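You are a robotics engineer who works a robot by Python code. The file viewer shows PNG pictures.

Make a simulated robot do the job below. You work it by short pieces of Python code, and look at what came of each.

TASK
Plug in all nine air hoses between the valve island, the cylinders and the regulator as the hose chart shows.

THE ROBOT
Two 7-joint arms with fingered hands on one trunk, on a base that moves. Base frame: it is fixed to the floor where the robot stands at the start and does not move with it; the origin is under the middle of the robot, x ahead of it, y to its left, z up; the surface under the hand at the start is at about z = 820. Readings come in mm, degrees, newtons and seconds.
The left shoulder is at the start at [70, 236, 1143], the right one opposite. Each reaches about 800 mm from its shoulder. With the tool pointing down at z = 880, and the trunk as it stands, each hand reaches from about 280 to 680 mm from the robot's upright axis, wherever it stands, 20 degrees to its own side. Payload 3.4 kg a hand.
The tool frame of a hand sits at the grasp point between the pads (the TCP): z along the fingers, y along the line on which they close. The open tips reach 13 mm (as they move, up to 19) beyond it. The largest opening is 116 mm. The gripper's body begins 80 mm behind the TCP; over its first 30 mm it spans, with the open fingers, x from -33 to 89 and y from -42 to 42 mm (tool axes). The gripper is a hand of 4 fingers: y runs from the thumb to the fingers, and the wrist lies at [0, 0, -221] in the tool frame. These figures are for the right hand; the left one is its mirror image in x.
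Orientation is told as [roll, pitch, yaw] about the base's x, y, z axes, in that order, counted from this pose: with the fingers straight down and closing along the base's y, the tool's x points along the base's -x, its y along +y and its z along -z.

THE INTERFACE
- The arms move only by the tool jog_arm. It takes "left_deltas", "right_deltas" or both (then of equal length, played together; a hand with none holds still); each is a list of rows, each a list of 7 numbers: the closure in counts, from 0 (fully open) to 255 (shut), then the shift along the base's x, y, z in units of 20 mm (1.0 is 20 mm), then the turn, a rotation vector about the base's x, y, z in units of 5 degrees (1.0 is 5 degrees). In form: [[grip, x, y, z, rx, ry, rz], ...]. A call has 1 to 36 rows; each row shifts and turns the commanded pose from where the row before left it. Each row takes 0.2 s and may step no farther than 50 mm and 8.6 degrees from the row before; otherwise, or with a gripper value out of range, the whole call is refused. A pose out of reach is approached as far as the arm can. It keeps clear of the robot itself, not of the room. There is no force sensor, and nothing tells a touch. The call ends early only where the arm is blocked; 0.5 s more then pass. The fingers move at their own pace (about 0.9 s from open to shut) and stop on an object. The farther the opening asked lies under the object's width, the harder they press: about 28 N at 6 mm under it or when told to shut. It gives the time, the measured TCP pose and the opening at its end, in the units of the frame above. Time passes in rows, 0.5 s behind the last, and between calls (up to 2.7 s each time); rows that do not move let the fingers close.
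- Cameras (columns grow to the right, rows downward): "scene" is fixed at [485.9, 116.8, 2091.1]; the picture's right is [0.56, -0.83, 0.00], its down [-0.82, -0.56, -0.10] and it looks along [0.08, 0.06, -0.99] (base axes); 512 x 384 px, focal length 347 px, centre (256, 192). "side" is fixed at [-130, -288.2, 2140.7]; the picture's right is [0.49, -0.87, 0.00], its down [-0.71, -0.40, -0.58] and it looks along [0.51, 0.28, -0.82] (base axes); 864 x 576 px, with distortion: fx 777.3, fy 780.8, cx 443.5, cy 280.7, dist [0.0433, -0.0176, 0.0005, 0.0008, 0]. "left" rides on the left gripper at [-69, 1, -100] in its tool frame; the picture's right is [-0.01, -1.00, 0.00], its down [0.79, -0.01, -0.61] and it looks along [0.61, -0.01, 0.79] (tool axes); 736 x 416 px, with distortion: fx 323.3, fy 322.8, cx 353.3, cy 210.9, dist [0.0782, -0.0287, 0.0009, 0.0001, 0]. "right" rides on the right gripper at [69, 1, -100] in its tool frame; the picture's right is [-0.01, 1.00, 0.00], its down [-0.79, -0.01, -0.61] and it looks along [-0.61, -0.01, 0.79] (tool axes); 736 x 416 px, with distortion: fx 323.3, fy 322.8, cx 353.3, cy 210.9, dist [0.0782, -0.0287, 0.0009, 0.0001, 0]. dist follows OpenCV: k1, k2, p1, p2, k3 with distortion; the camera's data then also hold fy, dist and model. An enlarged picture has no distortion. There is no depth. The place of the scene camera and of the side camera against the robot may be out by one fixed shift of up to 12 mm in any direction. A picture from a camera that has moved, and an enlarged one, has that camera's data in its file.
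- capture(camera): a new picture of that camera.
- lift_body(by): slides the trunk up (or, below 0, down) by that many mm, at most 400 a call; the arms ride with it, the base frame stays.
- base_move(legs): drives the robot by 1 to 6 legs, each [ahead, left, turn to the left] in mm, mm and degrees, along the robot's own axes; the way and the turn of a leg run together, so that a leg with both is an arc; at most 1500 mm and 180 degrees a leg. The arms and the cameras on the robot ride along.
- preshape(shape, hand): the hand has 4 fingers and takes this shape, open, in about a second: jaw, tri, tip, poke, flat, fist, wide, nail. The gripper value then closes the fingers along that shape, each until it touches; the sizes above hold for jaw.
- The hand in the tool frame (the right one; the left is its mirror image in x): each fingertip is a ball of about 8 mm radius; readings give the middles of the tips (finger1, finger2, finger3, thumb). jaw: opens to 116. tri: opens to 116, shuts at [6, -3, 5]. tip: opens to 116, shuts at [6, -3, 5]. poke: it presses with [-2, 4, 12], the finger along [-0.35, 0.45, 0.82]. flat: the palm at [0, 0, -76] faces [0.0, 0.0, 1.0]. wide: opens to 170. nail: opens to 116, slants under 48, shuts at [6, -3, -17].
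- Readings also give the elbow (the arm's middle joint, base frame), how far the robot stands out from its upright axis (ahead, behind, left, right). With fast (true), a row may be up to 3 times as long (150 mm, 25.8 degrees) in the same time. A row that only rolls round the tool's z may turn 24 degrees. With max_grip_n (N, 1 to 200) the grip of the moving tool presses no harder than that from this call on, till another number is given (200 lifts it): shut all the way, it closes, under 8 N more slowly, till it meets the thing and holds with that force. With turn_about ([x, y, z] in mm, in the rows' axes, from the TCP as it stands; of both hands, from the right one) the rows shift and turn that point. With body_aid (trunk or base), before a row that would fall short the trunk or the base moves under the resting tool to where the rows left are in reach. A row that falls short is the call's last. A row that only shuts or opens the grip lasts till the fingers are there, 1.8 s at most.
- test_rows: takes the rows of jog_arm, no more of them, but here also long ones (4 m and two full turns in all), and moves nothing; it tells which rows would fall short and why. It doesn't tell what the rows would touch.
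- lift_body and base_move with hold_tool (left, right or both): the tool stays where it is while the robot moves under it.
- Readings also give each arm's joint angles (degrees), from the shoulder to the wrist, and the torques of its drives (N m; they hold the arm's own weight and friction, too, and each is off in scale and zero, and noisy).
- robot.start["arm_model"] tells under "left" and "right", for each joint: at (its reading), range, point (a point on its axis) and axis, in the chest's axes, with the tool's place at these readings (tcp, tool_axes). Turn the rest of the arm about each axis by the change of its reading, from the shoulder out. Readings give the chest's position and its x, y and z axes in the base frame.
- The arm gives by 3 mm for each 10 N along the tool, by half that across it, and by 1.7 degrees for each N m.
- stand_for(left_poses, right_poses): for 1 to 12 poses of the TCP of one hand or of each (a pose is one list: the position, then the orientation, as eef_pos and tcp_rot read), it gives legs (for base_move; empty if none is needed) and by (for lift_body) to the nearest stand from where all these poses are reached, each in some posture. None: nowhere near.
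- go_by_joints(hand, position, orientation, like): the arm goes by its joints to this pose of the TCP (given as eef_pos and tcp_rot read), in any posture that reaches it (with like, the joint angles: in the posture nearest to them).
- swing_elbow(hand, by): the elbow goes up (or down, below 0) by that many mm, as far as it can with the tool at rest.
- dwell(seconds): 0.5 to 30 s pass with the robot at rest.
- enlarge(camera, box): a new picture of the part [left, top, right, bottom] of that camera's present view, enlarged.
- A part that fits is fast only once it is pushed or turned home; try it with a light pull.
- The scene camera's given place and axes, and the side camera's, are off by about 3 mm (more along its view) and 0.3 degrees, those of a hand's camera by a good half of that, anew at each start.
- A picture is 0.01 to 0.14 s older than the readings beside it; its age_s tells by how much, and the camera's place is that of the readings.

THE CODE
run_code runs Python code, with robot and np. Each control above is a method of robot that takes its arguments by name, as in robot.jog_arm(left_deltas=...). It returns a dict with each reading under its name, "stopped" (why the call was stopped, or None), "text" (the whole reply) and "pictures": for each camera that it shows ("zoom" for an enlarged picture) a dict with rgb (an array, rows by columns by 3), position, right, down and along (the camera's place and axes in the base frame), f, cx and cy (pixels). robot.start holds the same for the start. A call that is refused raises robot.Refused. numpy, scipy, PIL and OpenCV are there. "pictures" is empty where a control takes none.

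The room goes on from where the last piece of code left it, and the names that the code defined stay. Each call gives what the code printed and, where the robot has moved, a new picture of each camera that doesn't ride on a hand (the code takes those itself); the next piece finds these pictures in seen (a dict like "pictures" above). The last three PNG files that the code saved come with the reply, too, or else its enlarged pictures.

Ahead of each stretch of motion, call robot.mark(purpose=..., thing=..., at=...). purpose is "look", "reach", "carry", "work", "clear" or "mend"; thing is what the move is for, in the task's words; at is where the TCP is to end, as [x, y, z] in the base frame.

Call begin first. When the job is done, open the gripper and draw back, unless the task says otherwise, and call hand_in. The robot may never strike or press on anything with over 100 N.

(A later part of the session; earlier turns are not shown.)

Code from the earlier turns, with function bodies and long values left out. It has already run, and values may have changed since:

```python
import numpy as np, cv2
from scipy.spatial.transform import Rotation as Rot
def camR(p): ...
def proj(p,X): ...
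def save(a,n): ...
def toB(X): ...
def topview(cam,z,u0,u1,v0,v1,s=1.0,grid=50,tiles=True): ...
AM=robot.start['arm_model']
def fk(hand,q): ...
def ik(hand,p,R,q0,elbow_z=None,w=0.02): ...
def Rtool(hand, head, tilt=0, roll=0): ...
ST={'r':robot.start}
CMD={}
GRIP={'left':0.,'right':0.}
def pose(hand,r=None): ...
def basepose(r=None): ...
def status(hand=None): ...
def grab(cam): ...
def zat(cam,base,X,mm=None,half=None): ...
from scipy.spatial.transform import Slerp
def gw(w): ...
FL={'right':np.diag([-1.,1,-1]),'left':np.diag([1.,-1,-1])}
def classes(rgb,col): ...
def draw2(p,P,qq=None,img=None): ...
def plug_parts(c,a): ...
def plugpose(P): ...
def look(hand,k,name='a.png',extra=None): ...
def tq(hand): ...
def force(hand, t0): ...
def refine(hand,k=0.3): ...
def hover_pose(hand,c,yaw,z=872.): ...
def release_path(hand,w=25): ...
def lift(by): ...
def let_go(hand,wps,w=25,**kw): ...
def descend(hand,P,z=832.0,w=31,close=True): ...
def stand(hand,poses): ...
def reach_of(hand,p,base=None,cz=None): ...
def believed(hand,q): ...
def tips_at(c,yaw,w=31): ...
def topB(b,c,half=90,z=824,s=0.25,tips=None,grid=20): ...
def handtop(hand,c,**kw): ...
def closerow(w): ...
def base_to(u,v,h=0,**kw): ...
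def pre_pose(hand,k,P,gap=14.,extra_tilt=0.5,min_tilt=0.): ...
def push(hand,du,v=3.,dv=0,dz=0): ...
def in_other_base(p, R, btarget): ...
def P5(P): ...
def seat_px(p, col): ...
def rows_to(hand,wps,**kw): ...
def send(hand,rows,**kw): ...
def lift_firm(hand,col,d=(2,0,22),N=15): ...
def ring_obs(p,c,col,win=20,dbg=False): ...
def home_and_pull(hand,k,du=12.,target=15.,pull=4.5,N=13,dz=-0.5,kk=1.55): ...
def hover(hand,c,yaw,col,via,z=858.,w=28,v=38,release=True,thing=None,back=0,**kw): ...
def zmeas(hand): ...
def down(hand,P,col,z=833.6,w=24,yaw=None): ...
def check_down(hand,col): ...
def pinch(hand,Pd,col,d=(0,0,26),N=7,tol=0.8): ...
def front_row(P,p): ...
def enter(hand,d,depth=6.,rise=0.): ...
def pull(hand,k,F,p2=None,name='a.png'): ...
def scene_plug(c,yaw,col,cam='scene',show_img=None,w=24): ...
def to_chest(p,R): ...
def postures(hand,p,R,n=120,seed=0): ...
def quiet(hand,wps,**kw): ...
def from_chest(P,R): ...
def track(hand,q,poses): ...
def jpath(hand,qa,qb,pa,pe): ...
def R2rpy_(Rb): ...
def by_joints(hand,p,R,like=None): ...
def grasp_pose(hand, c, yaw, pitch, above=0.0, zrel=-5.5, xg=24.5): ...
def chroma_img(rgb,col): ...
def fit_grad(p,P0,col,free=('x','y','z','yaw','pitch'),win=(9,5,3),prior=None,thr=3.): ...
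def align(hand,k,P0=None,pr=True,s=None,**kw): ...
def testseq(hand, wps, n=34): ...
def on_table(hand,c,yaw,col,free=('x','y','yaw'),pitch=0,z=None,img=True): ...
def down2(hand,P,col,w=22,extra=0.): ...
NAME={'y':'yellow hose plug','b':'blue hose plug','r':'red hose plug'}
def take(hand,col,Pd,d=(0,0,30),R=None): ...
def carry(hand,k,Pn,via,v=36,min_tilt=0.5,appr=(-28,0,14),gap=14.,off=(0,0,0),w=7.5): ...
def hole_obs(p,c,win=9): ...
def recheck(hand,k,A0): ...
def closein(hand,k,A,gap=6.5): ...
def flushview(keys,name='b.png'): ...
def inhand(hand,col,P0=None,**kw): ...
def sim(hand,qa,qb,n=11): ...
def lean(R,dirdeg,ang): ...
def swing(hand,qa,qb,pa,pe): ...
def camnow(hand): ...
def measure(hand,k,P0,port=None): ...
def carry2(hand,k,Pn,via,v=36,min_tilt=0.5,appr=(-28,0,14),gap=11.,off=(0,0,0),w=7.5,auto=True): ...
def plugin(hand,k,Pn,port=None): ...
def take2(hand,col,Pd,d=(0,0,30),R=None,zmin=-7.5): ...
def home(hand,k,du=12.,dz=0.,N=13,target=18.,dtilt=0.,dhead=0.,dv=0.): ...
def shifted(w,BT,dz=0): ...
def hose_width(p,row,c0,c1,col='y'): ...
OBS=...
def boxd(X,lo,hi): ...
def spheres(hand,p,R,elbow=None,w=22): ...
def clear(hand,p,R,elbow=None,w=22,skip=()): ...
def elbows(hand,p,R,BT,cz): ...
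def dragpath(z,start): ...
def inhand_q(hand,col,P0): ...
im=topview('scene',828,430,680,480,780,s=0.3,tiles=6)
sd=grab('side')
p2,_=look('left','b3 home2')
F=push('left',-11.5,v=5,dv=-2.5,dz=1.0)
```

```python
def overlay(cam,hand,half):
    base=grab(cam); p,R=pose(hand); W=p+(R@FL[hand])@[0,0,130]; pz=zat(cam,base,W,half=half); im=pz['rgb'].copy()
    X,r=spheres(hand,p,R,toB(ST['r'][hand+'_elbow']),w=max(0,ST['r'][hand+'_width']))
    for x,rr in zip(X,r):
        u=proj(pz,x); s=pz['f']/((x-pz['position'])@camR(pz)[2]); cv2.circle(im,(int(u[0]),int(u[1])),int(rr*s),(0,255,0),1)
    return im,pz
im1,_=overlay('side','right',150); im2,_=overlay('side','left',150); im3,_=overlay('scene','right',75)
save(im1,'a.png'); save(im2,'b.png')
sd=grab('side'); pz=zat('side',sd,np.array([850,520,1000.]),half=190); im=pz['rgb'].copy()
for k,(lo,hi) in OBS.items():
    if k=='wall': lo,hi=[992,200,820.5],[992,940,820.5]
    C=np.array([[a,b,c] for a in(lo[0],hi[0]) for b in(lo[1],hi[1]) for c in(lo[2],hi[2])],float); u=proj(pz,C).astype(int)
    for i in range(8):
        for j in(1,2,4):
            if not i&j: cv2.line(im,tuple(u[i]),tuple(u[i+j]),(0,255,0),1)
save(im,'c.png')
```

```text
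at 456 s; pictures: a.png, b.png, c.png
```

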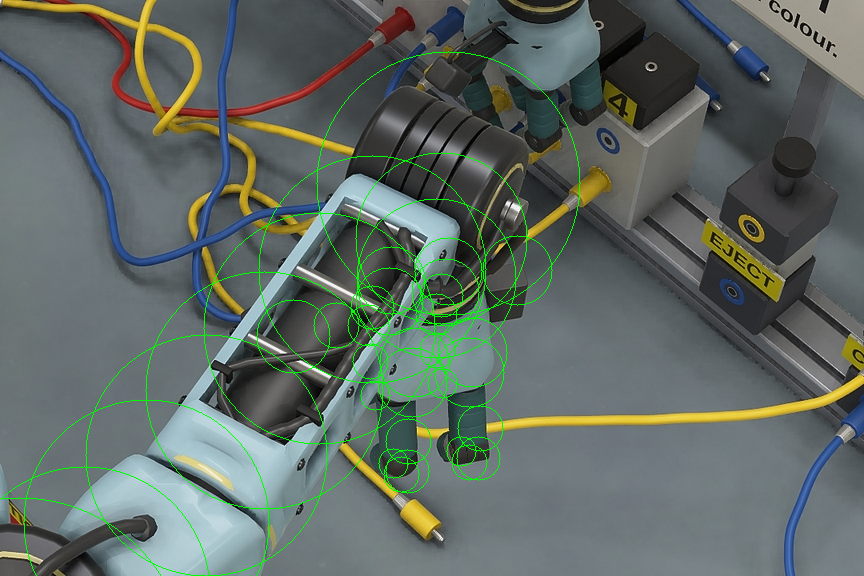

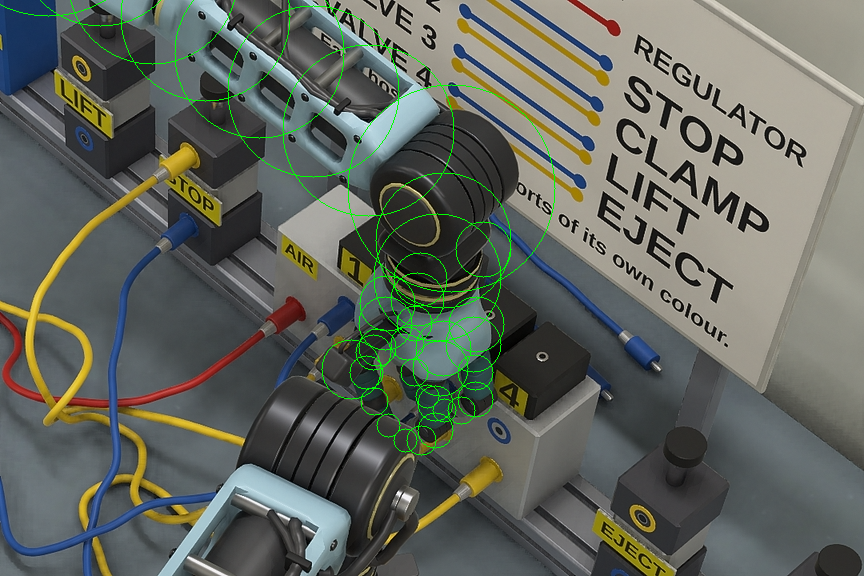

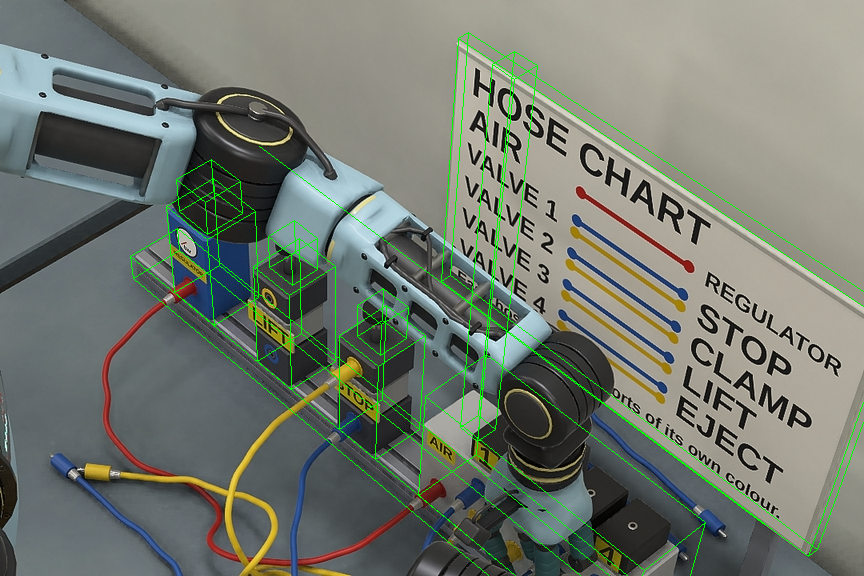

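```python
def spheres(hand,p,R,elbow=None,w=22):
    M=R@FL[hand]; S=[]; h=w/2+8
    for x in(19,-19):
        for s in(1,-1): S+=[(x,s*h,-5,8.5),(x,s*(h+14),8,10),(x,s*(35+0.45*(h-8)),30,12),(x,s*(30+0.25*(h-8)),55,12)]
    S+=[(x,y,z,18) for x in(15,-15) for y in(25,-25) for z in(85,105)]+[(0,0,140,38),(0,0,175,38),(42,0,118,19),(-72,0,108,19),(-50,0,112,12),(0,0,221,54)]
    S=np.array(S,float); X=p+S[:,:3]@M.T; r=S[:,3]
    if elbow is not None:
        W=p+M@[0,0,221]; t=np.linspace(0.2,1,7)[:,None]; X=np.vstack([X,W+(elbow-W)*t]); r=np.r_[r,[50]*6,66]
    return X,r
from scipy.interpolate import splprep,splev
HP=np.array([(934,455),(929,483),(932,503),(938,516),(950,528),(963,534),(976,531),(985,518),(987,498),(984,455)],float)
HC=np.array(splev(np.linspace(0,1,120),splprep(HP.T,s=0)[0])).T; HC=np.c_[HC,np.full(len(HC),824)]
res=[]
for h in range(-120,1,10):
  for t in range(10,50,5):
    for r in range(-30,31,5):
      R=Rtool('left',h,t,r); M=R@FL['left']; T=np.array([(x,y,-5) for x in(19,-19) for y in(8,-8)],float)@M.T; i=T[:,2].argmin()
      for U,V in((946,500),(950,508),(955,515),(960,519),(944,492)):
        p=np.array([U,V,829.5])-T[i]; tips=p+T
        m=min(np.linalg.norm(HC-q,axis=1).min() for q in tips)-11.4
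        if m<2: continue
        X,rr=spheres('left',p,R,None,0); c={k:(boxd(X,*v)-rr).min() for k,v in OBS.items()}
        ex=(X[4:,2]-rr[4:]-820.5); ex=np.sort(ex)[3]
        W=p+M@[0,0,221]; res.append((min(c.values()),h,t,r,U,V,round(m,1),W.round(0),{k:round(v) for k,v in sorted(c.items(),key=lambda kv:kv[1])[:3]},round(ex,1),reach_of('left',W-[0,0,221])))
res.sort(key=lambda x:-x[0])
for x in res[:14]: print(round(x[0],1),x[1:])
print()
for x in [x for x in res if x[2]<=30][:8]: print(round(x[0],1),x[1:])
```

```text
8.5 (-120, 20, 30, 946, 500, np.float64(3.9), array([ 887.,  603., 1023.]), {'post': 9, 'wall': 10, 'board': 27}, np.float64(11.8), 539)
7.9 (-120, 15, 30, 950, 508, np.float64(2.7), array([ 879.,  595., 1027.]), {'wall': 8, 'post': 13, 'board': 23}, np.float64(9.0), 532)
7.8 (-120, 25, 30, 946, 500, np.float64(3.9), array([ 899.,  618., 1018.]), {'wall': 8, 'post': 12, 'board': 30}, np.float64(11.0), 549)
7.3 (-110, 30, 30, 946, 500, np.float64(3.9), array([ 889.,  623., 1011.]), {'wall': 7, 'post': 8, 'board': 30}, np.float64(9.8), 544)
7.0 (-80, 30, 25, 950, 508, np.float64(4.0), array([ 855.,  589., 1019.]), {'post': 7, 'wall': 7, 'LIFT': 10}, np.float64(13.1), 518)
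6.7 (-20, 35, -25, 944, 492, np.float64(3.9), array([ 863.,  602., 1011.]), {'wall': 7, 'LIFT': 8, 'post': 9}, np.float64(11.6), 526)
6.6 (-100, 40, 30, 946, 500, np.float64(3.9), array([884., 644., 994.]), {'wall': 7, 'post': 9, 'LIFT': 20}, np.float64(8.5), 547)
6.4 (-110, 20, 30, 950, 508, np.float64(4.0), array([ 874.,  599., 1023.]), {'wall': 6, 'post': 9, 'LIFT': 24}, np.float64(11.8), 529)
6.4 (-100, 25, 30, 950, 508, np.float64(4.0), array([ 866.,  602., 1018.]), {'post': 6, 'wall': 6, 'LIFT': 14}, np.float64(11.0), 524)
6.3 (-120, 20, 25, 946, 500, np.float64(3.9), array([ 902.,  594., 1031.]), {'wall': 6, 'post': 8, 'board': 27}, np.float64(12.3), 549)
6.1 (-20, 35, -30, 944, 492, np.float64(3.9), array([ 868.,  617., 1003.]), {'wall': 6, 'LIFT': 8, 'post': 13}, np.float64(8.5), 532)
6.0 (-120, 20, 30, 950, 508, np.float64(4.0), array([ 891.,  611., 1023.]), {'wall': 6, 'post': 17, 'board': 29}, np.float64(11.8), 541)
5.9 (-80, 35, 20, 946, 500, np.float64(3.9), array([ 868.,  602., 1016.]), {'post': 6, 'wall': 7, 'LIFT': 15}, np.float64(14.7), 527)
5.9 (-110, 40, 30, 944, 492, np.float64(3.9), array([908., 644., 994.]), {'wall': 6, 'post': 9, 'board': 41}, np.float64(8.5), 566)

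8.5 (-120, 20, 30, 946, 500, np.float64(3.9), array([ 887.,  603., 1023.]), {'post': 9, 'wall': 10, 'board': 27}, np.float64(11.8), 539)
7.9 (-120, 15, 30, 950, 508, np.float64(2.7), array([ 879.,  595., 1027.]), {'wall': 8, 'post': 13, 'board': 23}, np.float64(9.0), 532)
7.8 (-120, 25, 30, 946, 500, np.float64(3.9), array([ 899.,  618., 1018.]), {'wall': 8, 'post': 12, 'board': 30}, np.float64(11.0), 549)
7.3 (-110, 30, 30, 946, 500, np.float64(3.9), array([ 889.,  623., 1011.]), {'wall': 7, 'post': 8, 'board': 30}, np.float64(9.8), 544)
7.0 (-80, 30, 25, 950, 508, np.float64(4.0), array([ 855.,  589., 1019.]), {'post': 7, 'wall': 7, 'LIFT': 10}, np.float64(13.1), 518)
6.4 (-110, 20, 30, 950, 508, np.float64(4.0), array([ 874.,  599., 1023.]), {'wall': 6, 'post': 9, 'LIFT': 24}, np.float64(11.8), 529)
6.4 (-100, 25, 30, 950, 508, np.float64(4.0), array([ 866.,  602., 1018.]), {'post': 6, 'wall': 6, 'LIFT': 14}, np.float64(11.0), 524)
6.3 (-120, 20, 25, 946, 500, np.float64(3.9), array([ 902.,  594., 1031.]), {'wall': 6, 'post': 8, 'board': 27}, np.float64(12.3), 549)
at 456 s; pictures: none, as the robot has not moved
```

```python
res=[]; TG=np.gradient(HC[:,:2],axis=0); ang=np.degrees(np.arctan2(TG[:,1],TG[:,0]))
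for j in range(20,62,3):
  for h in range(-150,-60,8):
    if abs((h+180)-ang[j])>38: continue
    for t in range(10,56,5):
      for r in range(-10,16,5):
        R=Rtool('left',h,t,r); M=R@FL['left']; p=HC[j]+[0,0,5.8]-M@np.array([-19,0,-5.])
        X,rr=spheres('left',p,R,None,12); c={k:(boxd(X,*v)-rr).min() for k,v in OBS.items()}
        W=p+M@[0,0,221]; res.append((min(c.values()),h,t,r,HC[j,:2].round(0),round(ang[j]),W.round(0),{k:round(v) for k,v in sorted(c.items(),key=lambda kv:kv[1])[:3]},reach_of('left',W-[0,0,221]),p))
res.sort(key=lambda x:-x[0])
for x in res[:8]: print(round(x[0],1),x[1:-1])
print()
for x in [x for x in res if x[-2]<=560][:10]: print(round(x[0],1),x[1:-1])
```

```text
12.2 (-86, 55, 10, array([936., 513.]), 61, array([899., 685., 973.]), {'wall': 12, 'post': 12, 'LIFT': 35}, 568)
11.1 (-94, 50, 15, array([936., 513.]), 61, array([906., 677., 984.]), {'post': 11, 'wall': 11, 'LIFT': 41}, 568)
11.0 (-118, 20, 15, array([939., 517.]), 54, array([ 917.,  596., 1041.]), {'wall': 11, 'post': 13, 'board': 26}, 556)
10.6 (-94, 55, 15, array([936., 513.]), 61, array([911., 690., 970.]), {'wall': 11, 'post': 14, 'LIFT': 48}, 579)
10.4 (-78, 55, 0, array([934., 509.]), 67, array([898., 679., 975.]), {'wall': 10, 'post': 13, 'LIFT': 33}, 566)
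10.4 (-86, 55, 15, array([936., 513.]), 61, array([887., 684., 970.]), {'post': 10, 'wall': 15, 'LIFT': 23}, 560)
10.3 (-102, 50, 15, array([934., 509.]), 67, array([927., 675., 984.]), {'wall': 10, 'post': 11, 'rail': 60}, 585)
10.3 (-94, 55, 10, array([934., 509.]), 67, array([921., 684., 973.]), {'wall': 10, 'post': 10, 'LIFT': 57}, 586)

11.0 (-118, 20, 15, array([939., 517.]), 54, array([ 917.,  596., 1041.]), {'wall': 11, 'post': 13, 'board': 26}, 556)
10.4 (-86, 55, 15, array([936., 513.]), 61, array([887., 684., 970.]), {'post': 10, 'wall': 15, 'LIFT': 23}, 560)
10.3 (-94, 40, 15, array([939., 517.]), 54, array([ 900.,  651., 1009.]), {'wall': 10, 'post': 11, 'LIFT': 40}, 551)
10.2 (-86, 50, 10, array([936., 513.]), 61, array([897., 672., 987.]), {'post': 10, 'wall': 12, 'LIFT': 32}, 559)
9.8 (-78, 55, 5, array([934., 509.]), 67, array([886., 677., 974.]), {'post': 10, 'wall': 15, 'LIFT': 21}, 557)
9.7 (-110, 25, 15, array([939., 517.]), 54, array([ 914.,  609., 1035.]), {'wall': 10, 'post': 11, 'board': 29}, 554)
9.7 (-86, 40, 5, array([936., 513.]), 61, array([ 911.,  642., 1014.]), {'post': 10, 'wall': 10, 'board': 48}, 558)
9.6 (-118, 15, 15, array([942., 521.]), 48, array([ 910.,  583., 1045.]), {'wall': 10, 'post': 13, 'board': 22}, 550)
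9.6 (-94, 45, 15, array([939., 517.]), 54, array([904., 666., 997.]), {'wall': 10, 'post': 13, 'LIFT': 40}, 559)
9.1 (-102, 30, 15, array([939., 517.]), 54, array([ 907.,  623., 1028.]), {'post': 9, 'wall': 10, 'board': 32}, 550)
at 456 s; pictures: none, as the robot has not moved
```

```python
import inspect
status()
```

```text
zoom (cam, box, name=None)
least_squares (fun, x0, jac='2-point', bounds=(-inf, inf), method='trf', ftol=1e-08, xtol=1e-08, gtol=1e-08, x_scale=None, loss='linear', f_scale=1.0, diff_step=None, tr_solver=None, tr_options=None, jac_sparsity=None, max_nfev=None, verbose=0, args=(), kwargs=None, callback=None, workers=None)
camR (p)
camK (p)
camD (p)
proj (p, X)
ray (p, uv)
hit (p, uv, z=None, n=None, d0=None)
tri (obs)
rectify (p, o, ex, ey, w, h, s)
save (a, n)
toB (X)
toW (b)
topview (cam, z, u0, u1, v0, v1, s=1.0, grid=50, tiles=True)
rpy2R (r)
R2rpy (R)
fk (hand, q)
ik (hand, p, R, q0, elbow_z=None, w=0.02)
Rtool (hand, head, tilt=0, roll=0)
zoom_at (cam, base, X, half, name=None)
colmask (rgb, col)
Bc (p)
axis_of (yaw, pitch)
circ (c, a, r)
body_pts (c, a, r, L)
body_blob (p, c, col, rad=7.5)
fit_body (views, c0, yaw0, col, free=('x', 'y', 'yaw'), r=7.5, L=24, pitch0=0)
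show (P)
pose (hand, r=None)
sync (hand=None)
basepose (r=None)
hpr (hand, R)
status (hand=None)
base_to (u, v, h=0, **kw)
mark (purpose, thing, at)
pcol (k)
grab (cam)
zat (cam, base, X, mm=None, half=None)
inview (p, X, m=8)
ring_obs (p, c, col, win=20, dbg=False)
see_ports (cam, keys, tag='', pr=True)
plan (hand, wps, v=40.0, w=7.5, blend=25.0, ease=True, start=None, g0=None)
test (hand, wps, **kw)
go (hand, wps, hold=0, jog={}, **kw)
gw (w)
camtool (p, hand, r=None)
draw_plug (p, P, img=None, nose=10, rn=2.6)
rel (hand, d, R=None, g=None)
tipmask (rgb)
fit_tip (p, uv0, rpx, a0, a1, img=None)
Hc (p, hand, base=None)
inhand (hand, col, P0=None, **kw)
plug_parts (c, a)
hull2 (uv)
sdist (H, q)
classes (rgb, col)
fit_edge (p, P0, col, free=('x', 'y', 'z', 'yaw', 'pitch'), prior=None, gate=(2.5, 1.5, 0.8, 0.5))
draw2 (p, P, qq=None, img=None)
plugpose (P)
align (hand, k, P0=None, pr=True, s=None, **kw)
look (hand, k, name='a.png', extra=None)
tq (hand)
force (hand, t0)
refine (hand, k=0.3)
hover_pose (hand, c, yaw, z=872.0)
on_table (hand, c, yaw, col, free=('x', 'y', 'yaw'), pitch=0, z=None, img=True)
release_path (hand, w=25)
lift (by)
descend (hand, P, z=832.0, w=31, close=True)
stand (hand, poses)
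reach_of (hand, p, base=None, cz=None)
believed (hand, q)
handtop (hand, c, **kw)
tips_at (c, yaw, w=31)
topB (b, c, half=90, z=824, s=0.25, tips=None, grid=20)
closerow (w)
pre_pose (hand, k, P, gap=14.0, extra_tilt=0.5, min_tilt=0.0)
enter (hand, d, depth=6.0, rise=0.0)
push (hand, du, v=3.0, dv=0, dz=0)
in_other_base (p, R, btarget)
P5 (P)
seat_px (p, col)
home_and_pull (hand, k, du=12.0, target=15.0, pull=4.5, N=13, dz=-0.5, kk=1.55)
rows_to (hand, wps, **kw)
send (hand, rows, **kw)
lift_firm (hand, col, d=(2, 0, 22), N=15)
hover (hand, c, yaw, col, via, z=858.0, w=28, v=38, release=True, thing=None, back=0, **kw)
zmeas (hand)
down (hand, P, col, z=833.6, w=24, yaw=None)
check_down (hand, col)
pinch (hand, Pd, col, d=(0, 0, 26), N=7, tol=0.8)
carry (hand, k, Pn, via, v=36, min_tilt=0.5, appr=(-28, 0, 14), gap=14.0, off=(0, 0, 0), w=7.5)
front_row (P, p)
home (hand, k, du=12.0, dz=0.0, N=13, target=18.0, dtilt=0.0, dhead=0.0, dv=0.0)
pull (hand, k, F, p2=None, name='a.png')
scene_plug (c, yaw, col, cam='scene', show_img=None, w=24)
to_chest (p, R)
postures (hand, p, R, n=120, seed=0)
quiet (hand, wps, **kw)
from_chest (P, R)
track (hand, q, poses)
jpath (hand, qa, qb, pa, pe)
R2rpy_ (Rb)
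by_joints (hand, p, R, like=None)
grasp_pose (hand, c, yaw, pitch, above=0.0, zrel=-5.5, xg=24.5)
map_coordinates (input, coordinates, output=None, order=3, mode='constant', cval=0.0, prefilter=True)
gaussian_filter (input, sigma, order=0, output=None, mode='reflect', cval=0.0, truncate=4.0, *, radius=None, axes=None)
chroma_img (rgb, col)
fit_grad (p, P0, col, free=('x', 'y', 'z', 'yaw', 'pitch'), win=(9, 5, 3), prior=None, thr=3.0)
hole_obs (p, c, win=9)
recheck (hand, k, A0)
testseq (hand, wps, n=34)
down2 (hand, P, col, w=22, extra=0.0)
take (hand, col, Pd, d=(0, 0, 30), R=None)
closein (hand, k, A, gap=6.5)
flushview (keys, name='b.png')
_inh (hand, col, P0=None, **kw)
sim (hand, qa, qb, n=11)
lean (R, dirdeg, ang)
swing (hand, qa, qb, pa, pe)
camnow (hand)
inhand_q (hand, col, P0)
measure (hand, k, P0, port=None)
carry2 (hand, k, Pn, via, v=36, min_tilt=0.5, appr=(-28, 0, 14), gap=11.0, off=(0, 0, 0), w=7.5, auto=True)
plugin (hand, k, Pn, port=None)
take2 (hand, col, Pd, d=(0, 0, 30), R=None, zmin=-7.5)
sh (w)
shifted (w, BT, dz=0)
hose_width (p, row, c0, c1, col='y')
boxd (X, lo, hi)
spheres (hand, p, R, elbow=None, w=22)
clear (hand, p, R, elbow=None, w=22, skip=())
elbows (hand, p, R, BT, cz)
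dragpath (z, start)
overlay (cam, hand, half)
splprep (x, w=None, u=None, ub=None, ue=None, k=3, task=0, s=None, t=None, full_output=0, nest=None, per=0, quiet=1)
splev (x, tck, der=0, ext=0)
t 455.9 stopped None base [265.4 534.7 -30.4] chest z 1312.0
left [718.6 255.  933.8] head,tilt,roll [-0.4  0.2  0. ] w 0.1 err [ 1. -2.  1.] q [70, 0, -88, 52, 73, -79, -7] elbow [ 655.  547. 1220.]
right [ 444.    87.4 1071. ] head,tilt,roll [-30.4  -0.4   0.4] w 27.3 err [ 2.7 -0.7  0.7] q [74, 79, -76, 126, 86, -90, -43] elbow [ 145.   28. 1297.]
at 456 s; pictures: none, as the robot has not moved
```

```python
print(OBS); print(GRIP, FL, NAME)
save(topview('scene',824,330,1000,-120,960,s=1.0),'a.png')
save(grab('side')['rgb'],'b.png')
```

```text
{'board': ([858, 86, 995], [870, 518, 1258]), 'post': ([863, 458, 820], [888, 483, 1250]), 'wall': ([992, -400, 700], [1100, 1300, 2000]), 'STOP': ([754, 490, 850], [812, 542, 977]), 'STOPk': ([766, 500, 975], [798, 532, 1014]), 'LIFT': ([754, 612, 850], [812, 664, 977]), 'LIFTk': ([766, 622, 975], [798, 654, 1014]), 'reg': ([754, 732, 850], [814, 796, 965]), 'regk': ([762, 742, 960], [806, 786, 1000]), 'rail': ([753, -262, 820], [817, 868, 851]), 'island': ([754, 170, 850], [830, 430, 986])}
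{'left': 255.0, 'right': 197.8448275862069} {'right': array([[-1.,  0.,  0.],
       [ 0.,  1.,  0.],
       [ 0.,  0., -1.]]), 'left': array([[ 1.,  0.,  0.],
       [ 0., -1.,  0.],
       [ 0.,  0., -1.]])} {'y': 'yellow hose plug', 'b': 'blue hose plug', 'r': 'red hose plug'}
at 456 s; pictures: a.png, b.png
```

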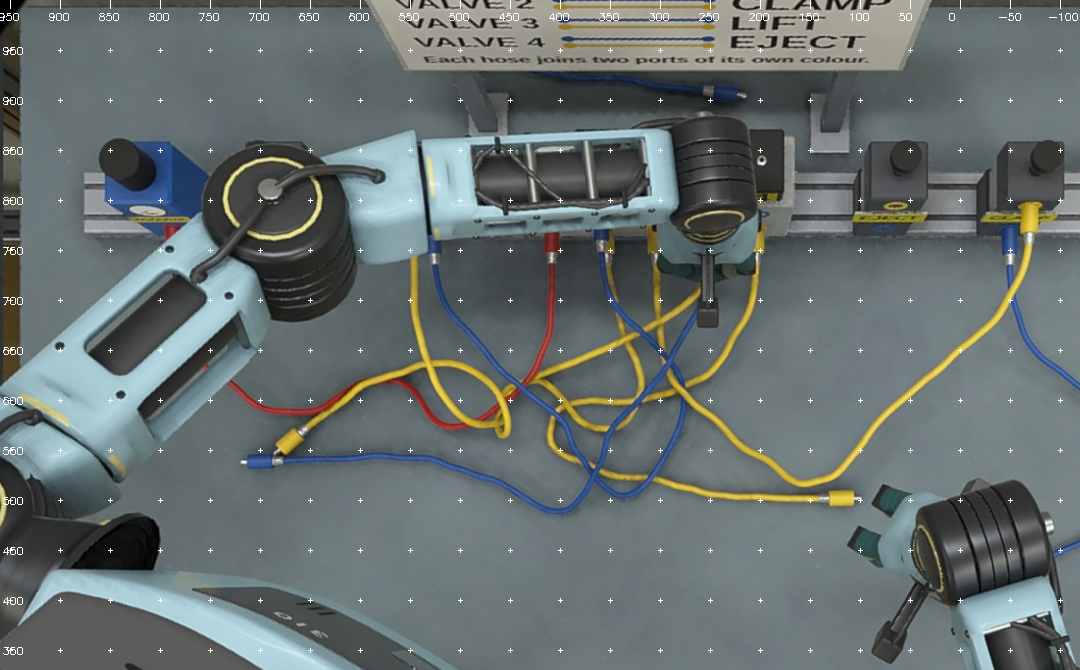

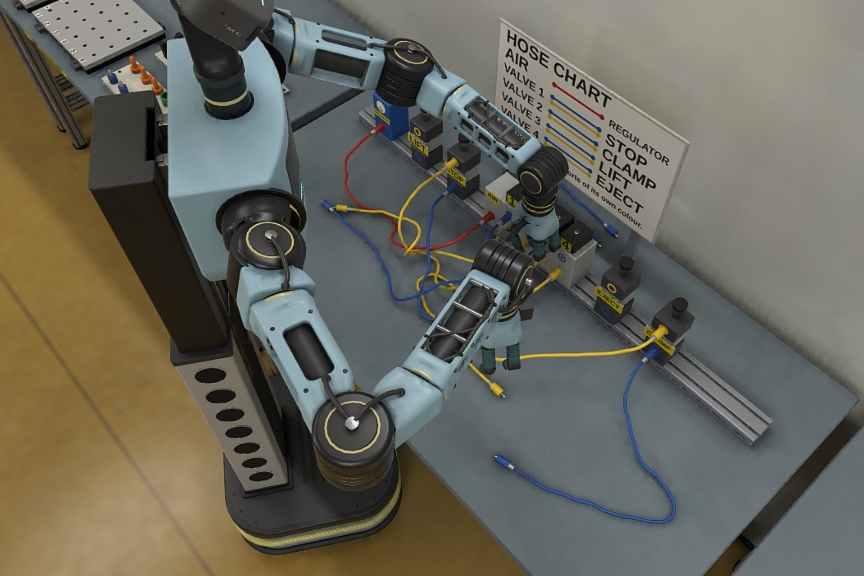

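```python
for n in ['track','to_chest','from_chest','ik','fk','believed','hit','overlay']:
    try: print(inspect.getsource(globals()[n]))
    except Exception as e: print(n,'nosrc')
hp=np.array([939.,517,823.5])
def pinchpose(hp,hd,ti,ro,up=5.8,x=-19):
    R=Rtool('left',hd,ti,ro); M=R@FL['left']; return hp+[0,0,up]-M@np.array([x,0,-5.]),R
for a in [(-118,20,15),(-110,25,15),(-102,30,15),(-94,40,15)]:
    p,R=pinchpose(hp,*a); M=R@FL['left']; W=p+M@[0,0,221]
    b=basepose(); an=np.radians(b[2]); shd=np.array([b[0]+68*np.cos(an)-236*np.sin(an),b[1]+68*np.sin(an)+236*np.cos(an),1311])
    print(a,p.round(1),'wrist',W.round(),'reach',np.linalg.norm(W-shd).round(),clear('left',p,R,w=12),'tips z',[round(float((p+M@[x,y,-5])[2]),1) for x in(19,-19) for y in(14,-14)])
```

```text
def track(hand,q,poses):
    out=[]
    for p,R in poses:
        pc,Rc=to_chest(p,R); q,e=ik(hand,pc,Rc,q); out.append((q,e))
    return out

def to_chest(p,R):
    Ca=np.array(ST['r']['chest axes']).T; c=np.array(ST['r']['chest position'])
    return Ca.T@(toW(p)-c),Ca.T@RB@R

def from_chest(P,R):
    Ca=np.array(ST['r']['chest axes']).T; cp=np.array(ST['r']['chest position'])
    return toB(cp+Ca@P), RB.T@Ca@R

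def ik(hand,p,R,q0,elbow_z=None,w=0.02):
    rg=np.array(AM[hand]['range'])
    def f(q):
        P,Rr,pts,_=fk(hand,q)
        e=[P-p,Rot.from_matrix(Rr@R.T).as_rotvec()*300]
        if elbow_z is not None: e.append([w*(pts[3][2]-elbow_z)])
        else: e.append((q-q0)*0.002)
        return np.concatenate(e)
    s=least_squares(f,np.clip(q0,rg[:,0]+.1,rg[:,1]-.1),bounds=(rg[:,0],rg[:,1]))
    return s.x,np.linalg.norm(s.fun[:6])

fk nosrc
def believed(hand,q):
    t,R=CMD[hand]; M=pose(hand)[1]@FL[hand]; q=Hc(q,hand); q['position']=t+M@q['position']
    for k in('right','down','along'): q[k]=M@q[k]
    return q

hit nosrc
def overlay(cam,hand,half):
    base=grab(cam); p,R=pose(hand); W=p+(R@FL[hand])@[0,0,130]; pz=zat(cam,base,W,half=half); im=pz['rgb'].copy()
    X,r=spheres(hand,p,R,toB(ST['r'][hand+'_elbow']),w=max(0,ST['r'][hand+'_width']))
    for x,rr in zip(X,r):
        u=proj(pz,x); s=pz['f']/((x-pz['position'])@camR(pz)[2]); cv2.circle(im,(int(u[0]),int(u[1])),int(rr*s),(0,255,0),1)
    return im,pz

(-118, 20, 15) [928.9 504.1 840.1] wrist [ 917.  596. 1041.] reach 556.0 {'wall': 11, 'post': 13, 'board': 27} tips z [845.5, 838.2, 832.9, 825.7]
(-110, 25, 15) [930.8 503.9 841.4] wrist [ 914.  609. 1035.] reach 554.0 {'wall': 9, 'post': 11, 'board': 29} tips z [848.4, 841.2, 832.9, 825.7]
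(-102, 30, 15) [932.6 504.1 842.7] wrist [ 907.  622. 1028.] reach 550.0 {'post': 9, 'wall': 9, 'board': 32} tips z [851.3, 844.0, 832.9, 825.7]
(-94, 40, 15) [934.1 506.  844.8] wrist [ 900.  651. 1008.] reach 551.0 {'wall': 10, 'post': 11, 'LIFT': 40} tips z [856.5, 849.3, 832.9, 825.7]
at 456 s; pictures: none, as the robot has not moved
```

```python
print(np.array(AM['left']['range']).tolist())
def along(hand,wps,dz=0,q=None,w=14,step=2,start=None,pr=True):
    # posture and clearance along a path, trunk changed by dz
    q=np.array(ST['r'][hand+'_joint angles']) if q is None else q
    pr_,Rr=start or CMD[hand]; out=[]
    for wp in wps:
        sl=Slerp([0,1],Rot.from_matrix([Rr,wp[1]])); P1=np.array(wp[0],float)
        n=max(2,int(np.linalg.norm(P1-pr_)/25)); worst={}
        for t in np.linspace(0,1,n+1)[1:]:
            p=pr_+(P1-pr_)*t; R=sl([t])[0].as_matrix(); pc,Rc=to_chest(p-[0,0,dz],R); q,e=ik(hand,pc,Rc,q)
            el=from_chest(fk(hand,q)[2][3],np.eye(3))[0]+[0,0,dz]
            for k,v in clear(hand,p,R,el,w=w).items(): worst[k]=min(v,worst.get(k,999))
        if pr: print(P1.round(),'e',round(e,1),'q',q.round().astype(int).tolist(),'el',el.round(),dict(sorted(worst.items(),key=lambda kv:kv[1])[:3]))
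        pr_,Rr=P1,wp[1]
    return q
p0,Rc=CMD['left']
for a in [(-118,20,15),(-102,30,15)]:
    pf,Rf=pinchpose(hp,*a,up=7.5); Mf=Rf@FL['left']
    W=[(p0+[-6,0,22],Rc),((690,290,1010),Rtool('left',-10,0)),((700,480,1060),Rtool('left',-50,3)),((790,610,1070),Rtool('left',-88,15,5)),((885,600,1030),Rtool('left',a[0]+8,a[1],12)),(pf+Mf@[0,0,100],Rf),(pf+Mf@[0,0,45],Rf),(pf,Rf)]
    q=along('left',W[:6]); along('left',W[6:],dz=-30,q=q,start=(W[5][0]-[0,0,30],Rf))
    print(testseq('left',W[:6]+[(W[6][0]+[0,0,30],Rf),(pf+[0,0,30],Rf)]))
```

```text
[[-66.0, 170.0], [-23.0, 147.0], [-147.0, 147.0], [2.0, 144.0], [-164.0, 164.0], [-115.0, 115.0], [-172.0, 172.0]]
[712. 257. 955.] e 0.0 q [72, 2, -88, 57, 74, -81, -5] el [ 662.  553. 1229.] {'island': 8, 'rail': 81, 'board': 82}
[ 690.  290. 1010.] e 0.0 q [76, 12, -86, 78, 77, -88, -4] el [ 692.  594. 1249.] {'island': 22, 'board': 96, 'rail': 122}
[ 700.  480. 1060.] e 0.0 q [79, 55, -84, 123, 81, -89, -42] el [ 704.  793. 1282.] {'island': 39, 'STOPk': 55, 'STOP': 77}
[ 790.  610. 1070.] e 0.0 q [77, 90, -83, 123, 89, -69, -116] el [ 609.  924. 1311.] {'LIFTk': 36, 'STOPk': 40, 'board': 63}
[ 885.  600. 1030.] e 0.0 q [73, 78, -85, 95, 100, -60, -159] el [ 649.  887. 1292.] {'LIFTk': 26, 'board': 53, 'LIFT': 54}
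[923. 546. 933.] e 8.1 q [51, 58, -65, 74, 90, -57, -172] el [ 677.  819. 1217.] {'wall': 16, 'board': 31, 'post': 46}
[926. 523. 883.] e 8.6 q [53, 53, -70, 69, 90, -55, -172] el [ 684.  796. 1180.] {'wall': 13, 'board': 16, 'post': 25}
[929. 504. 842.] e 16.2 q [54, 47, -75, 62, 90, -49, -172] el [ 687.  770. 1167.] {'wall': 10, 'post': 13, 'board': 15}
19 left hand would fall short: row 18, 19 (row 18: joint 7 at its end (1 is at the shoulder); short by 27.0 mm and 1.0 degrees; another posture of the arm reaches the last pose; with body_aid the robot looks for a place from which the rows are in reach)
[712. 257. 955.] e 0.0 q [72, 2, -88, 57, 74, -81, -5] el [ 662.  553. 1229.] {'island': 8, 'rail': 81, 'board': 82}
[ 690.  290. 1010.] e 0.0 q [76, 12, -86, 78, 77, -88, -4] el [ 692.  594. 1249.] {'island': 22, 'board': 96, 'rail': 122}
[ 700.  480. 1060.] e 0.0 q [79, 55, -84, 123, 81, -89, -42] el [ 704.  793. 1282.] {'island': 39, 'STOPk': 55, 'STOP': 77}
[ 790.  610. 1070.] e 0.0 q [77, 90, -83, 123, 89, -69, -116] el [ 609.  924. 1311.] {'LIFTk': 36, 'STOPk': 40, 'board': 63}
[ 885.  600. 1030.] e 0.0 q [71, 84, -87, 99, 105, -48, -150] el [ 630.  906. 1297.] {'LIFTk': 24, 'LIFT': 51, 'board': 56}
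[921. 558. 928.] e 0.0 q [62, 64, -87, 75, 113, -40, -172] el [ 675.  840. 1246.] {'wall': 21, 'board': 40, 'LIFT': 44}
[927. 528. 882.] e 0.0 q [61, 58, -88, 70, 112, -39, -171] el [ 685.  813. 1203.] {'wall': 14, 'post': 28, 'board': 31}
[933. 504. 844.] e 0.8 q [41, 45, -53, 59, 90, -49, -172] el [ 666.  778. 1135.] {'wall': 9, 'post': 9, 'LIFTk': 12}
19 every row is in reach
at 456 s; pictures: scene, side
```

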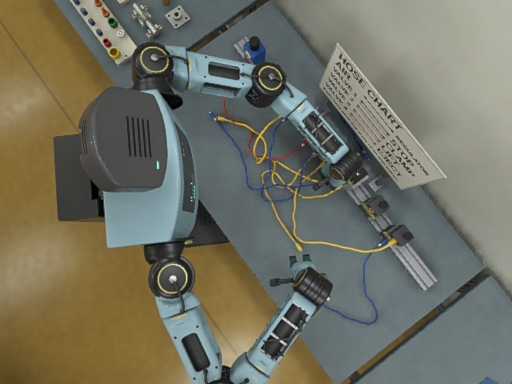

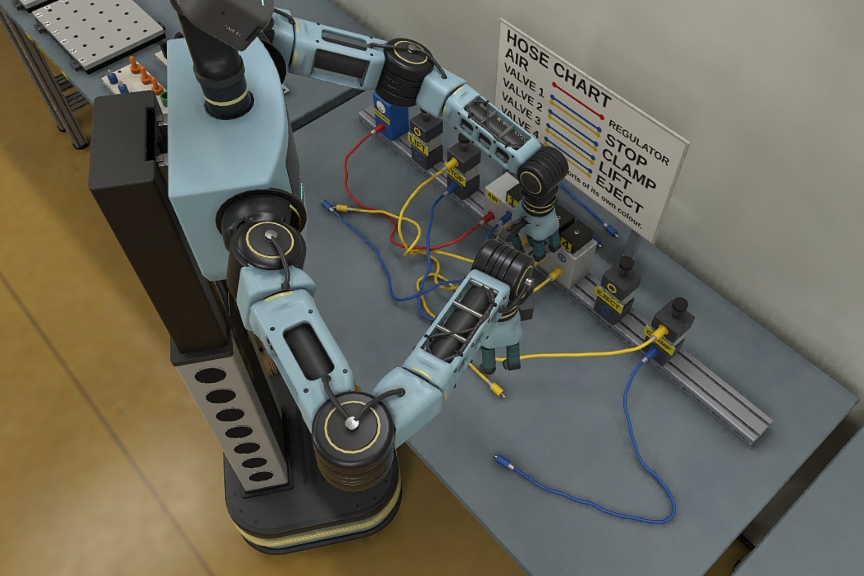

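```python
HP=np.array([[927,460],[929,483],[932,503],[938,516],[950,528],[962,534],[976,529],[985,514],[987,490]],float)
tck,_=splprep(HP.T,s=0,k=2); uu=np.linspace(0,1,200); HC=np.array(splev(uu,tck)).T; HD=np.array(splev(uu,tck,der=1)).T
b=basepose(); an=np.radians(b[2]); SH=np.array([b[0]+68*np.cos(an)-236*np.sin(an),b[1]+68*np.sin(an)+236*np.cos(an),1311.])
res=[]
for i in range(30,125,8):
    h=np.r_[HC[i],823.5]; hd=np.degrees(np.arctan2(HD[i,1],HD[i,0]))
    for head in list(range(-110,-50,8))+list(range(30,130,8)):
        x=-19 if head<0 else 19
        for ti in range(10,56,7):
            for ro in (-5,0,5,10,15,20):
                t_,r_=(ti,ro) if head<0 else (-ti,-ro)
                R=Rtool('left',head,t_,r_); M=R@FL['left']; y=M[:,1]
                cross=abs((np.degrees(np.arctan2(y[1],y[0]))-hd+90)%180-90)
                if cross<48: continue
                p=h+[0,0,5.3+12*abs(y[2])]-M@np.array([x,0,-5.]); W=p+M@[0,0,221]
                rc=np.linalg.norm(W-SH+[0,0,35])
                if rc>548: continue
                c=clear('left',p,R,w=12); m=min(c.values())
                if m>=7: res.append((m,round(abs(y[2])*19,1),round(cross),h[:2].round().tolist(),(head,t_,r_),round(rc),c))
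res.sort(key=lambda r:-(r[0]-1.5*r[1]))
print(len(res))
for r in [r for r in res if r[4][0]<0][:12]+[r for r in res if r[4][0]>0][:12]: print(r)
```

```text
129
(9, np.float64(0.0), 53, [935.0, 510.0], (-78, 52, 0), 543, {'wall': 9, 'post': 13, 'LIFT': 35})
(8, np.float64(0.0), 53, [935.0, 510.0], (-78, 45, 0), 538, {'post': 8, 'wall': 8, 'LIFT': 42})
(10, np.float64(1.7), 53, [935.0, 510.0], (-78, 52, 5), 532, {'post': 10, 'wall': 14, 'LIFT': 21})
(7, np.float64(0.0), 60, [933.0, 505.0], (-78, 52, 0), 542, {'post': 7, 'wall': 11, 'LIFT': 32})
(9, np.float64(1.7), 53, [937.0, 515.0], (-86, 38, 5), 539, {'wall': 9, 'post': 10, 'board': 48})
(9, np.float64(1.7), 53, [937.0, 515.0], (-86, 45, 5), 544, {'wall': 9, 'post': 13, 'LIFT': 49})
(11, np.float64(3.3), 53, [937.0, 515.0], (-86, 45, 10), 532, {'post': 11, 'wall': 12, 'LIFT': 35})
(11, np.float64(3.3), 53, [937.0, 515.0], (-86, 52, 10), 543, {'wall': 11, 'post': 13, 'LIFT': 35})
(8, np.float64(1.7), 61, [935.0, 510.0], (-86, 45, 5), 543, {'post': 8, 'wall': 12, 'LIFT': 47})
(7, np.float64(1.7), 52, [933.0, 505.0], (-70, 52, -5), 534, {'post': 7, 'wall': 9, 'LIFT': 23})
(9, np.float64(3.3), 61, [937.0, 515.0], (-94, 38, 10), 540, {'wall': 9, 'post': 9, 'board': 43})
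(9, np.float64(3.3), 53, [937.0, 515.0], (-86, 38, 10), 525, {'post': 9, 'wall': 12, 'board': 39})
(9, np.float64(0.0), 53, [935.0, 510.0], (102, -52, 0), 543, {'wall': 9, 'post': 13, 'LIFT': 35})
(8, np.float64(0.0), 53, [935.0, 510.0], (102, -45, 0), 538, {'post': 8, 'wall': 8, 'LIFT': 42})
(10, np.float64(1.7), 53, [935.0, 510.0], (102, -52, -5), 532, {'post': 10, 'wall': 14, 'LIFT': 21})
(7, np.float64(0.0), 60, [933.0, 505.0], (102, -52, 0), 542, {'post': 7, 'wall': 11, 'LIFT': 32})
(9, np.float64(1.7), 53, [937.0, 515.0], (94, -38, -5), 539, {'wall': 9, 'post': 10, 'board': 40})
(9, np.float64(1.7), 53, [937.0, 515.0], (94, -45, -5), 544, {'wall': 9, 'post': 13, 'board': 40})
(11, np.float64(3.3), 53, [937.0, 515.0], (94, -45, -10), 532, {'post': 11, 'wall': 12, 'board': 29})
(11, np.float64(3.3), 53, [937.0, 515.0], (94, -52, -10), 543, {'wall': 11, 'post': 13, 'LIFT': 35})
(8, np.float64(1.7), 61, [935.0, 510.0], (94, -45, -5), 543, {'post': 8, 'wall': 12, 'board': 37})
(7, np.float64(1.7), 52, [933.0, 505.0], (110, -52, 5), 534, {'post': 7, 'wall': 9, 'LIFT': 23})
(14, np.float64(6.5), 63, [937.0, 515.0], (30, -10, -20), 538, {'post': 14, 'wall': 17, 'board': 24})
(14, np.float64(6.5), 71, [941.0, 520.0], (30, -10, -20), 540, {'wall': 14, 'post': 19, 'board': 24})
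at 456 s; pictures: none, as the robot has not moved
```

```python
hp=np.array([937.,515,823.5])
for a,dz in [((-86,40,7),-25),((-86,40,7),0),((-86,45,9),-15)]:
    pf,Rf=pinchpose(hp,*a,up=6.7); Mf=Rf@FL['left']
    W=[(p0+[-6,0,22],Rc),((690,290,1010),Rtool('left',-10,0)),((705,480,1062),Rtool('left',-45,3)),((800,605,1075),Rtool('left',-76,12,4)),((895,610,1035),Rtool('left',-86,15,5)),((922,590,925),Rtool('left',-86,20,6)),((932,540,875),Rtool('left',-86,33,7)),(pf,Rf)]
    q=along('left',W[:6]); along('left',W[6:],dz=dz,q=q,start=(np.array(W[5][0])+[0,0,dz],W[5][1]))
    print(testseq('left',W[:6]+[(np.array(W[6][0])-[0,0,dz],W[6][1]),(pf-[0,0,dz],Rf)]))
```

```text
[712. 257. 955.] e 0.0 q [72, 2, -88, 57, 74, -81, -5] el [ 662.  553. 1229.] {'island': 8, 'rail': 81, 'board': 82}
[ 690.  290. 1010.] e 0.0 q [76, 12, -86, 78, 77, -88, -4] el [ 692.  594. 1249.] {'island': 22, 'board': 96, 'rail': 122}
[ 705.  480. 1062.] e 0.0 q [79, 55, -84, 122, 81, -89, -38] el [ 705.  793. 1282.] {'island': 39, 'STOPk': 53, 'STOP': 77}
[ 800.  605. 1075.] e 0.0 q [78, 86, -82, 122, 86, -75, -100] el [ 625.  911. 1307.] {'STOPk': 41, 'LIFTk': 43, 'board': 57}
[ 895.  610. 1035.] e 0.0 q [75, 76, -83, 95, 91, -67, -128] el [ 657.  878. 1292.] {'LIFTk': 33, 'wall': 49, 'board': 58}
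[922. 590. 925.] e 0.0 q [63, 65, -87, 78, 95, -49, -139] el [ 677.  840. 1251.] {'wall': 23, 'LIFT': 47, 'LIFTk': 51}
[932. 540. 875.] e 0.0 q [55, 58, -80, 68, 109, -39, -155] el [ 678.  817. 1194.] {'wall': 14, 'post': 36, 'board': 48}
[936. 504. 846.] e 0.0 q [48, 48, -73, 56, 119, -38, -170] el [ 676.  783. 1160.] {'wall': 10, 'post': 10, 'LIFTk': 18}
18 every row is in reach
[712. 257. 955.] e 0.0 q [72, 2, -88, 57, 74, -81, -5] el [ 662.  553. 1229.] {'island': 8, 'rail': 81, 'board': 82}
[ 690.  290. 1010.] e 0.0 q [76, 12, -86, 78, 77, -88, -4] el [ 692.  594. 1249.] {'island': 22, 'board': 96, 'rail': 122}
[ 705.  480. 1062.] e 0.0 q [79, 55, -84, 122, 81, -89, -38] el [ 705.  793. 1282.] {'island': 39, 'STOPk': 53, 'STOP': 77}
[ 800.  605. 1075.] e 0.0 q [78, 86, -82, 122, 86, -75, -100] el [ 625.  911. 1307.] {'STOPk': 41, 'LIFTk': 43, 'board': 57}
[ 895.  610. 1035.] e 0.0 q [75, 76, -83, 95, 91, -67, -128] el [ 657.  878. 1292.] {'LIFTk': 33, 'wall': 49, 'board': 58}
[922. 590. 925.] e 0.0 q [63, 65, -87, 78, 95, -49, -139] el [ 677.  840. 1251.] {'wall': 23, 'LIFT': 47, 'LIFTk': 51}
[932. 540. 875.] e 0.0 q [52, 54, -79, 63, 111, -38, -160] el [ 677.  806. 1205.] {'wall': 14, 'post': 36, 'board': 48}
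[936. 504. 846.] e 0.0 q [35, 38, -40, 48, 95, -48, -172] el [ 651.  759. 1138.] {'LIFTk': 5, 'wall': 10, 'post': 10}
18 every row is in reach
[712. 257. 955.] e 0.0 q [72, 2, -88, 57, 74, -81, -5] el [ 662.  553. 1229.] {'island': 8, 'rail': 81, 'board': 82}
[ 690.  290. 1010.] e 0.0 q [76, 12, -86, 78, 77, -88, -4] el [ 692.  594. 1249.] {'island': 22, 'board': 96, 'rail': 122}
[ 705.  480. 1062.] e 0.0 q [79, 55, -84, 122, 81, -89, -38] el [ 705.  793. 1282.] {'island': 39, 'STOPk': 53, 'STOP': 77}
[ 800.  605. 1075.] e 0.0 q [78, 86, -82, 122, 86, -75, -100] el [ 625.  911. 1307.] {'STOPk': 41, 'LIFTk': 43, 'board': 57}
[ 895.  610. 1035.] e 0.0 q [75, 76, -83, 95, 91, -67, -128] el [ 657.  878. 1292.] {'LIFTk': 33, 'wall': 49, 'board': 58}
[922. 590. 925.] e 0.0 q [63, 65, -87, 78, 95, -49, -139] el [ 677.  840. 1251.] {'wall': 23, 'LIFT': 47, 'LIFTk': 51}
[932. 540. 875.] e 0.0 q [53, 56, -79, 66, 110, -39, -157] el [ 678.  813. 1199.] {'wall': 14, 'post': 36, 'board': 48}
[935. 505. 847.] e 7.9 q [27, 38, -29, 56, 90, -49, -172] el [ 634.  775. 1110.] {'LIFTk': 1, 'regk': 8, 'post': 10}
19 left hand would fall short: row 19 (row 19: joint 7 at its end (1 is at the shoulder); short by 6.0 mm and 2.0 degrees; another posture of the arm reaches the last pose; with body_aid the robot looks for a place from which the rows are in reach)
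at 456 s; pictures: scene, side
```

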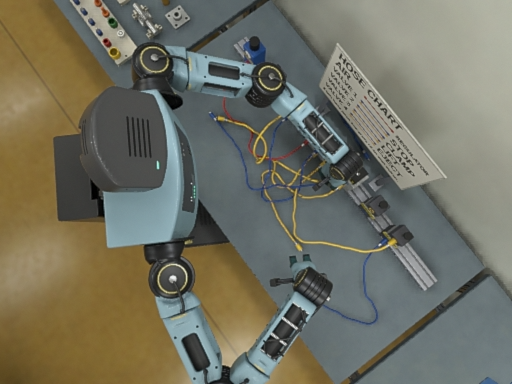

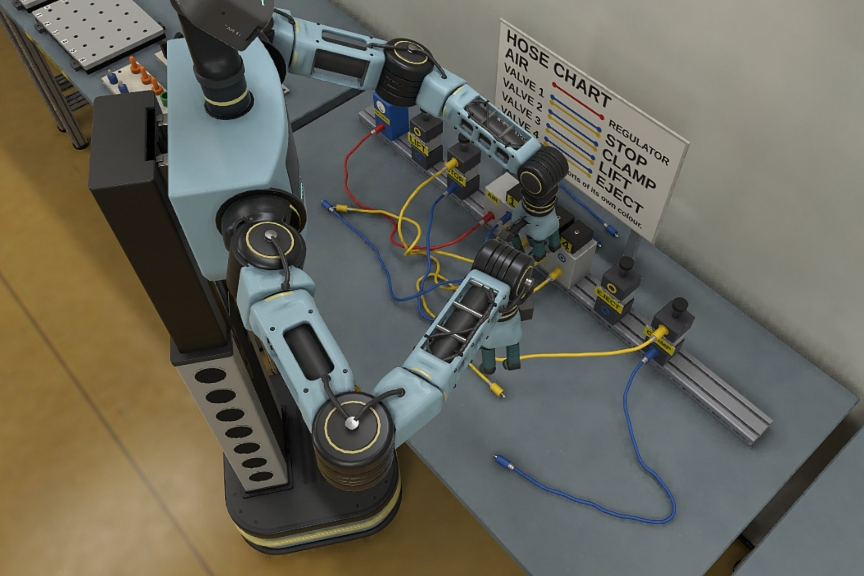

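```python
for a,dz in [((94,-40,-7),-25),((94,-36,-7),-10),((88,-36,-9),-10),((80,-30,-12),-10)]:
    pf,Rf=pinchpose(hp,*a,up=6.7,x=19); Mf=Rf@FL['left']; print(a,pf.round(1),[round(float((pf+Mf@[19,y,-5])[2]),1) for y in(10,-10)])
    W=[(p0+[-6,0,22],Rc),((690,290,1010),Rtool('left',5,0)),((700,490,1062),Rtool('left',35,0)),((790,650,1078),Rtool('left',75,-8,-3)),((895,645,1045),Rtool('left',a[0],-18,-5)),((924,595,935),Rtool('left',a[0],-27,-6)),((933,545,878),Rtool('left',a[0],a[1]+4,a[2])),(pf,Rf)]
    q=along('left',W[:6],pr=dz==-25); along('left',W[6:],dz=dz,q=q,start=(np.array(W[5][0])+[0,0,dz],W[5][1]))
    print(testseq('left',W[:6]+[(np.array(W[6][0])-[0,0,dz],W[6][1]),(pf-[0,0,dz],Rf)]))
print({k:v for k,v in ST['r'].items() if 'ahead' in k or 'stand' in k or 'out' in k})
```

```text
(94, -40, -7) [935.8 503.6 846.1] [829.0, 831.4]
[712. 257. 955.] e 0.0 q [72, 2, -88, 57, 74, -81, -5] el [ 662.  553. 1229.] {'island': 8, 'rail': 81, 'board': 82}
[ 690.  290. 1010.] e 0.0 q [75, 12, -85, 78, 76, -89, 10] el [ 691.  594. 1246.] {'island': 23, 'board': 96, 'rail': 122}
[ 700.  490. 1062.] e 0.0 q [74, 55, -78, 122, 82, -93, 41] el [ 702.  794. 1270.] {'island': 40, 'STOPk': 53, 'STOP': 76}
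[ 790.  650. 1078.] e 0.0 q [71, 91, -75, 120, 93, -79, 43] el [ 605.  927. 1314.] {'STOPk': 42, 'LIFTk': 44, 'board': 73}
[ 895.  645. 1045.] e 0.0 q [69, 82, -76, 96, 96, -66, 45] el [ 636.  901. 1296.] {'LIFTk': 41, 'wall': 49, 'LIFT': 68}
[924. 595. 935.] e 0.0 q [57, 68, -79, 78, 103, -46, 32] el [ 666.  855. 1248.] {'wall': 22, 'LIFT': 51, 'LIFTk': 54}
[933. 545. 878.] e 0.0 q [51, 59, -75, 68, 113, -40, 19] el [ 673.  824. 1189.] {'wall': 13, 'board': 37, 'post': 41}
[936. 504. 846.] e 0.0 q [48, 48, -71, 56, 118, -38, 10] el [ 675.  783. 1158.] {'wall': 10, 'post': 10, 'LIFTk': 18}
20 every row is in reach
(94, -36, -7) [936.  502.5 845.3] [829.0, 831.4]
[933. 545. 878.] e 0.0 q [52, 56, -78, 66, 108, -40, 24] el [ 677.  813. 1202.] {'wall': 13, 'board': 33, 'post': 40}
[936. 502. 845.] e 0.0 q [49, 45, -74, 53, 113, -38, 15] el [ 678.  770. 1171.] {'post': 8, 'wall': 10, 'LIFTk': 20}
20 every row is in reach
(88, -36, -9) [934.2 502.7 845.2] [828.6, 831.8]
[933. 545. 878.] e 0.0 q [52, 55, -77, 64, 110, -42, 15] el [ 678.  810. 1199.] {'wall': 11, 'board': 30, 'post': 43}
[934. 503. 845.] e 0.0 q [49, 44, -73, 50, 115, -41, 5] el [ 679.  766. 1169.] {'post': 8, 'wall': 9, 'LIFTk': 21}
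20 every row is in reach
(80, -30, -12) [931.7 501.8 843.7] [828.1, 832.3]
[933. 545. 878.] e 0.0 q [55, 55, -79, 64, 104, -44, 13] el [ 683.  803. 1204.] {'wall': 9, 'board': 18, 'post': 33}
[932. 502. 844.] e 0.0 q [52, 44, -76, 51, 109, -43, 5] el [ 684.  759. 1175.] {'post': 3, 'wall': 9, 'board': 16}
20 every row is in reach
{"left joints allow a turn about the tool's z of": [160.0, -180.0], 'stands out': [581.0, 263.0, 286.0, 568.0]}
at 456 s; pictures: scene, side
```

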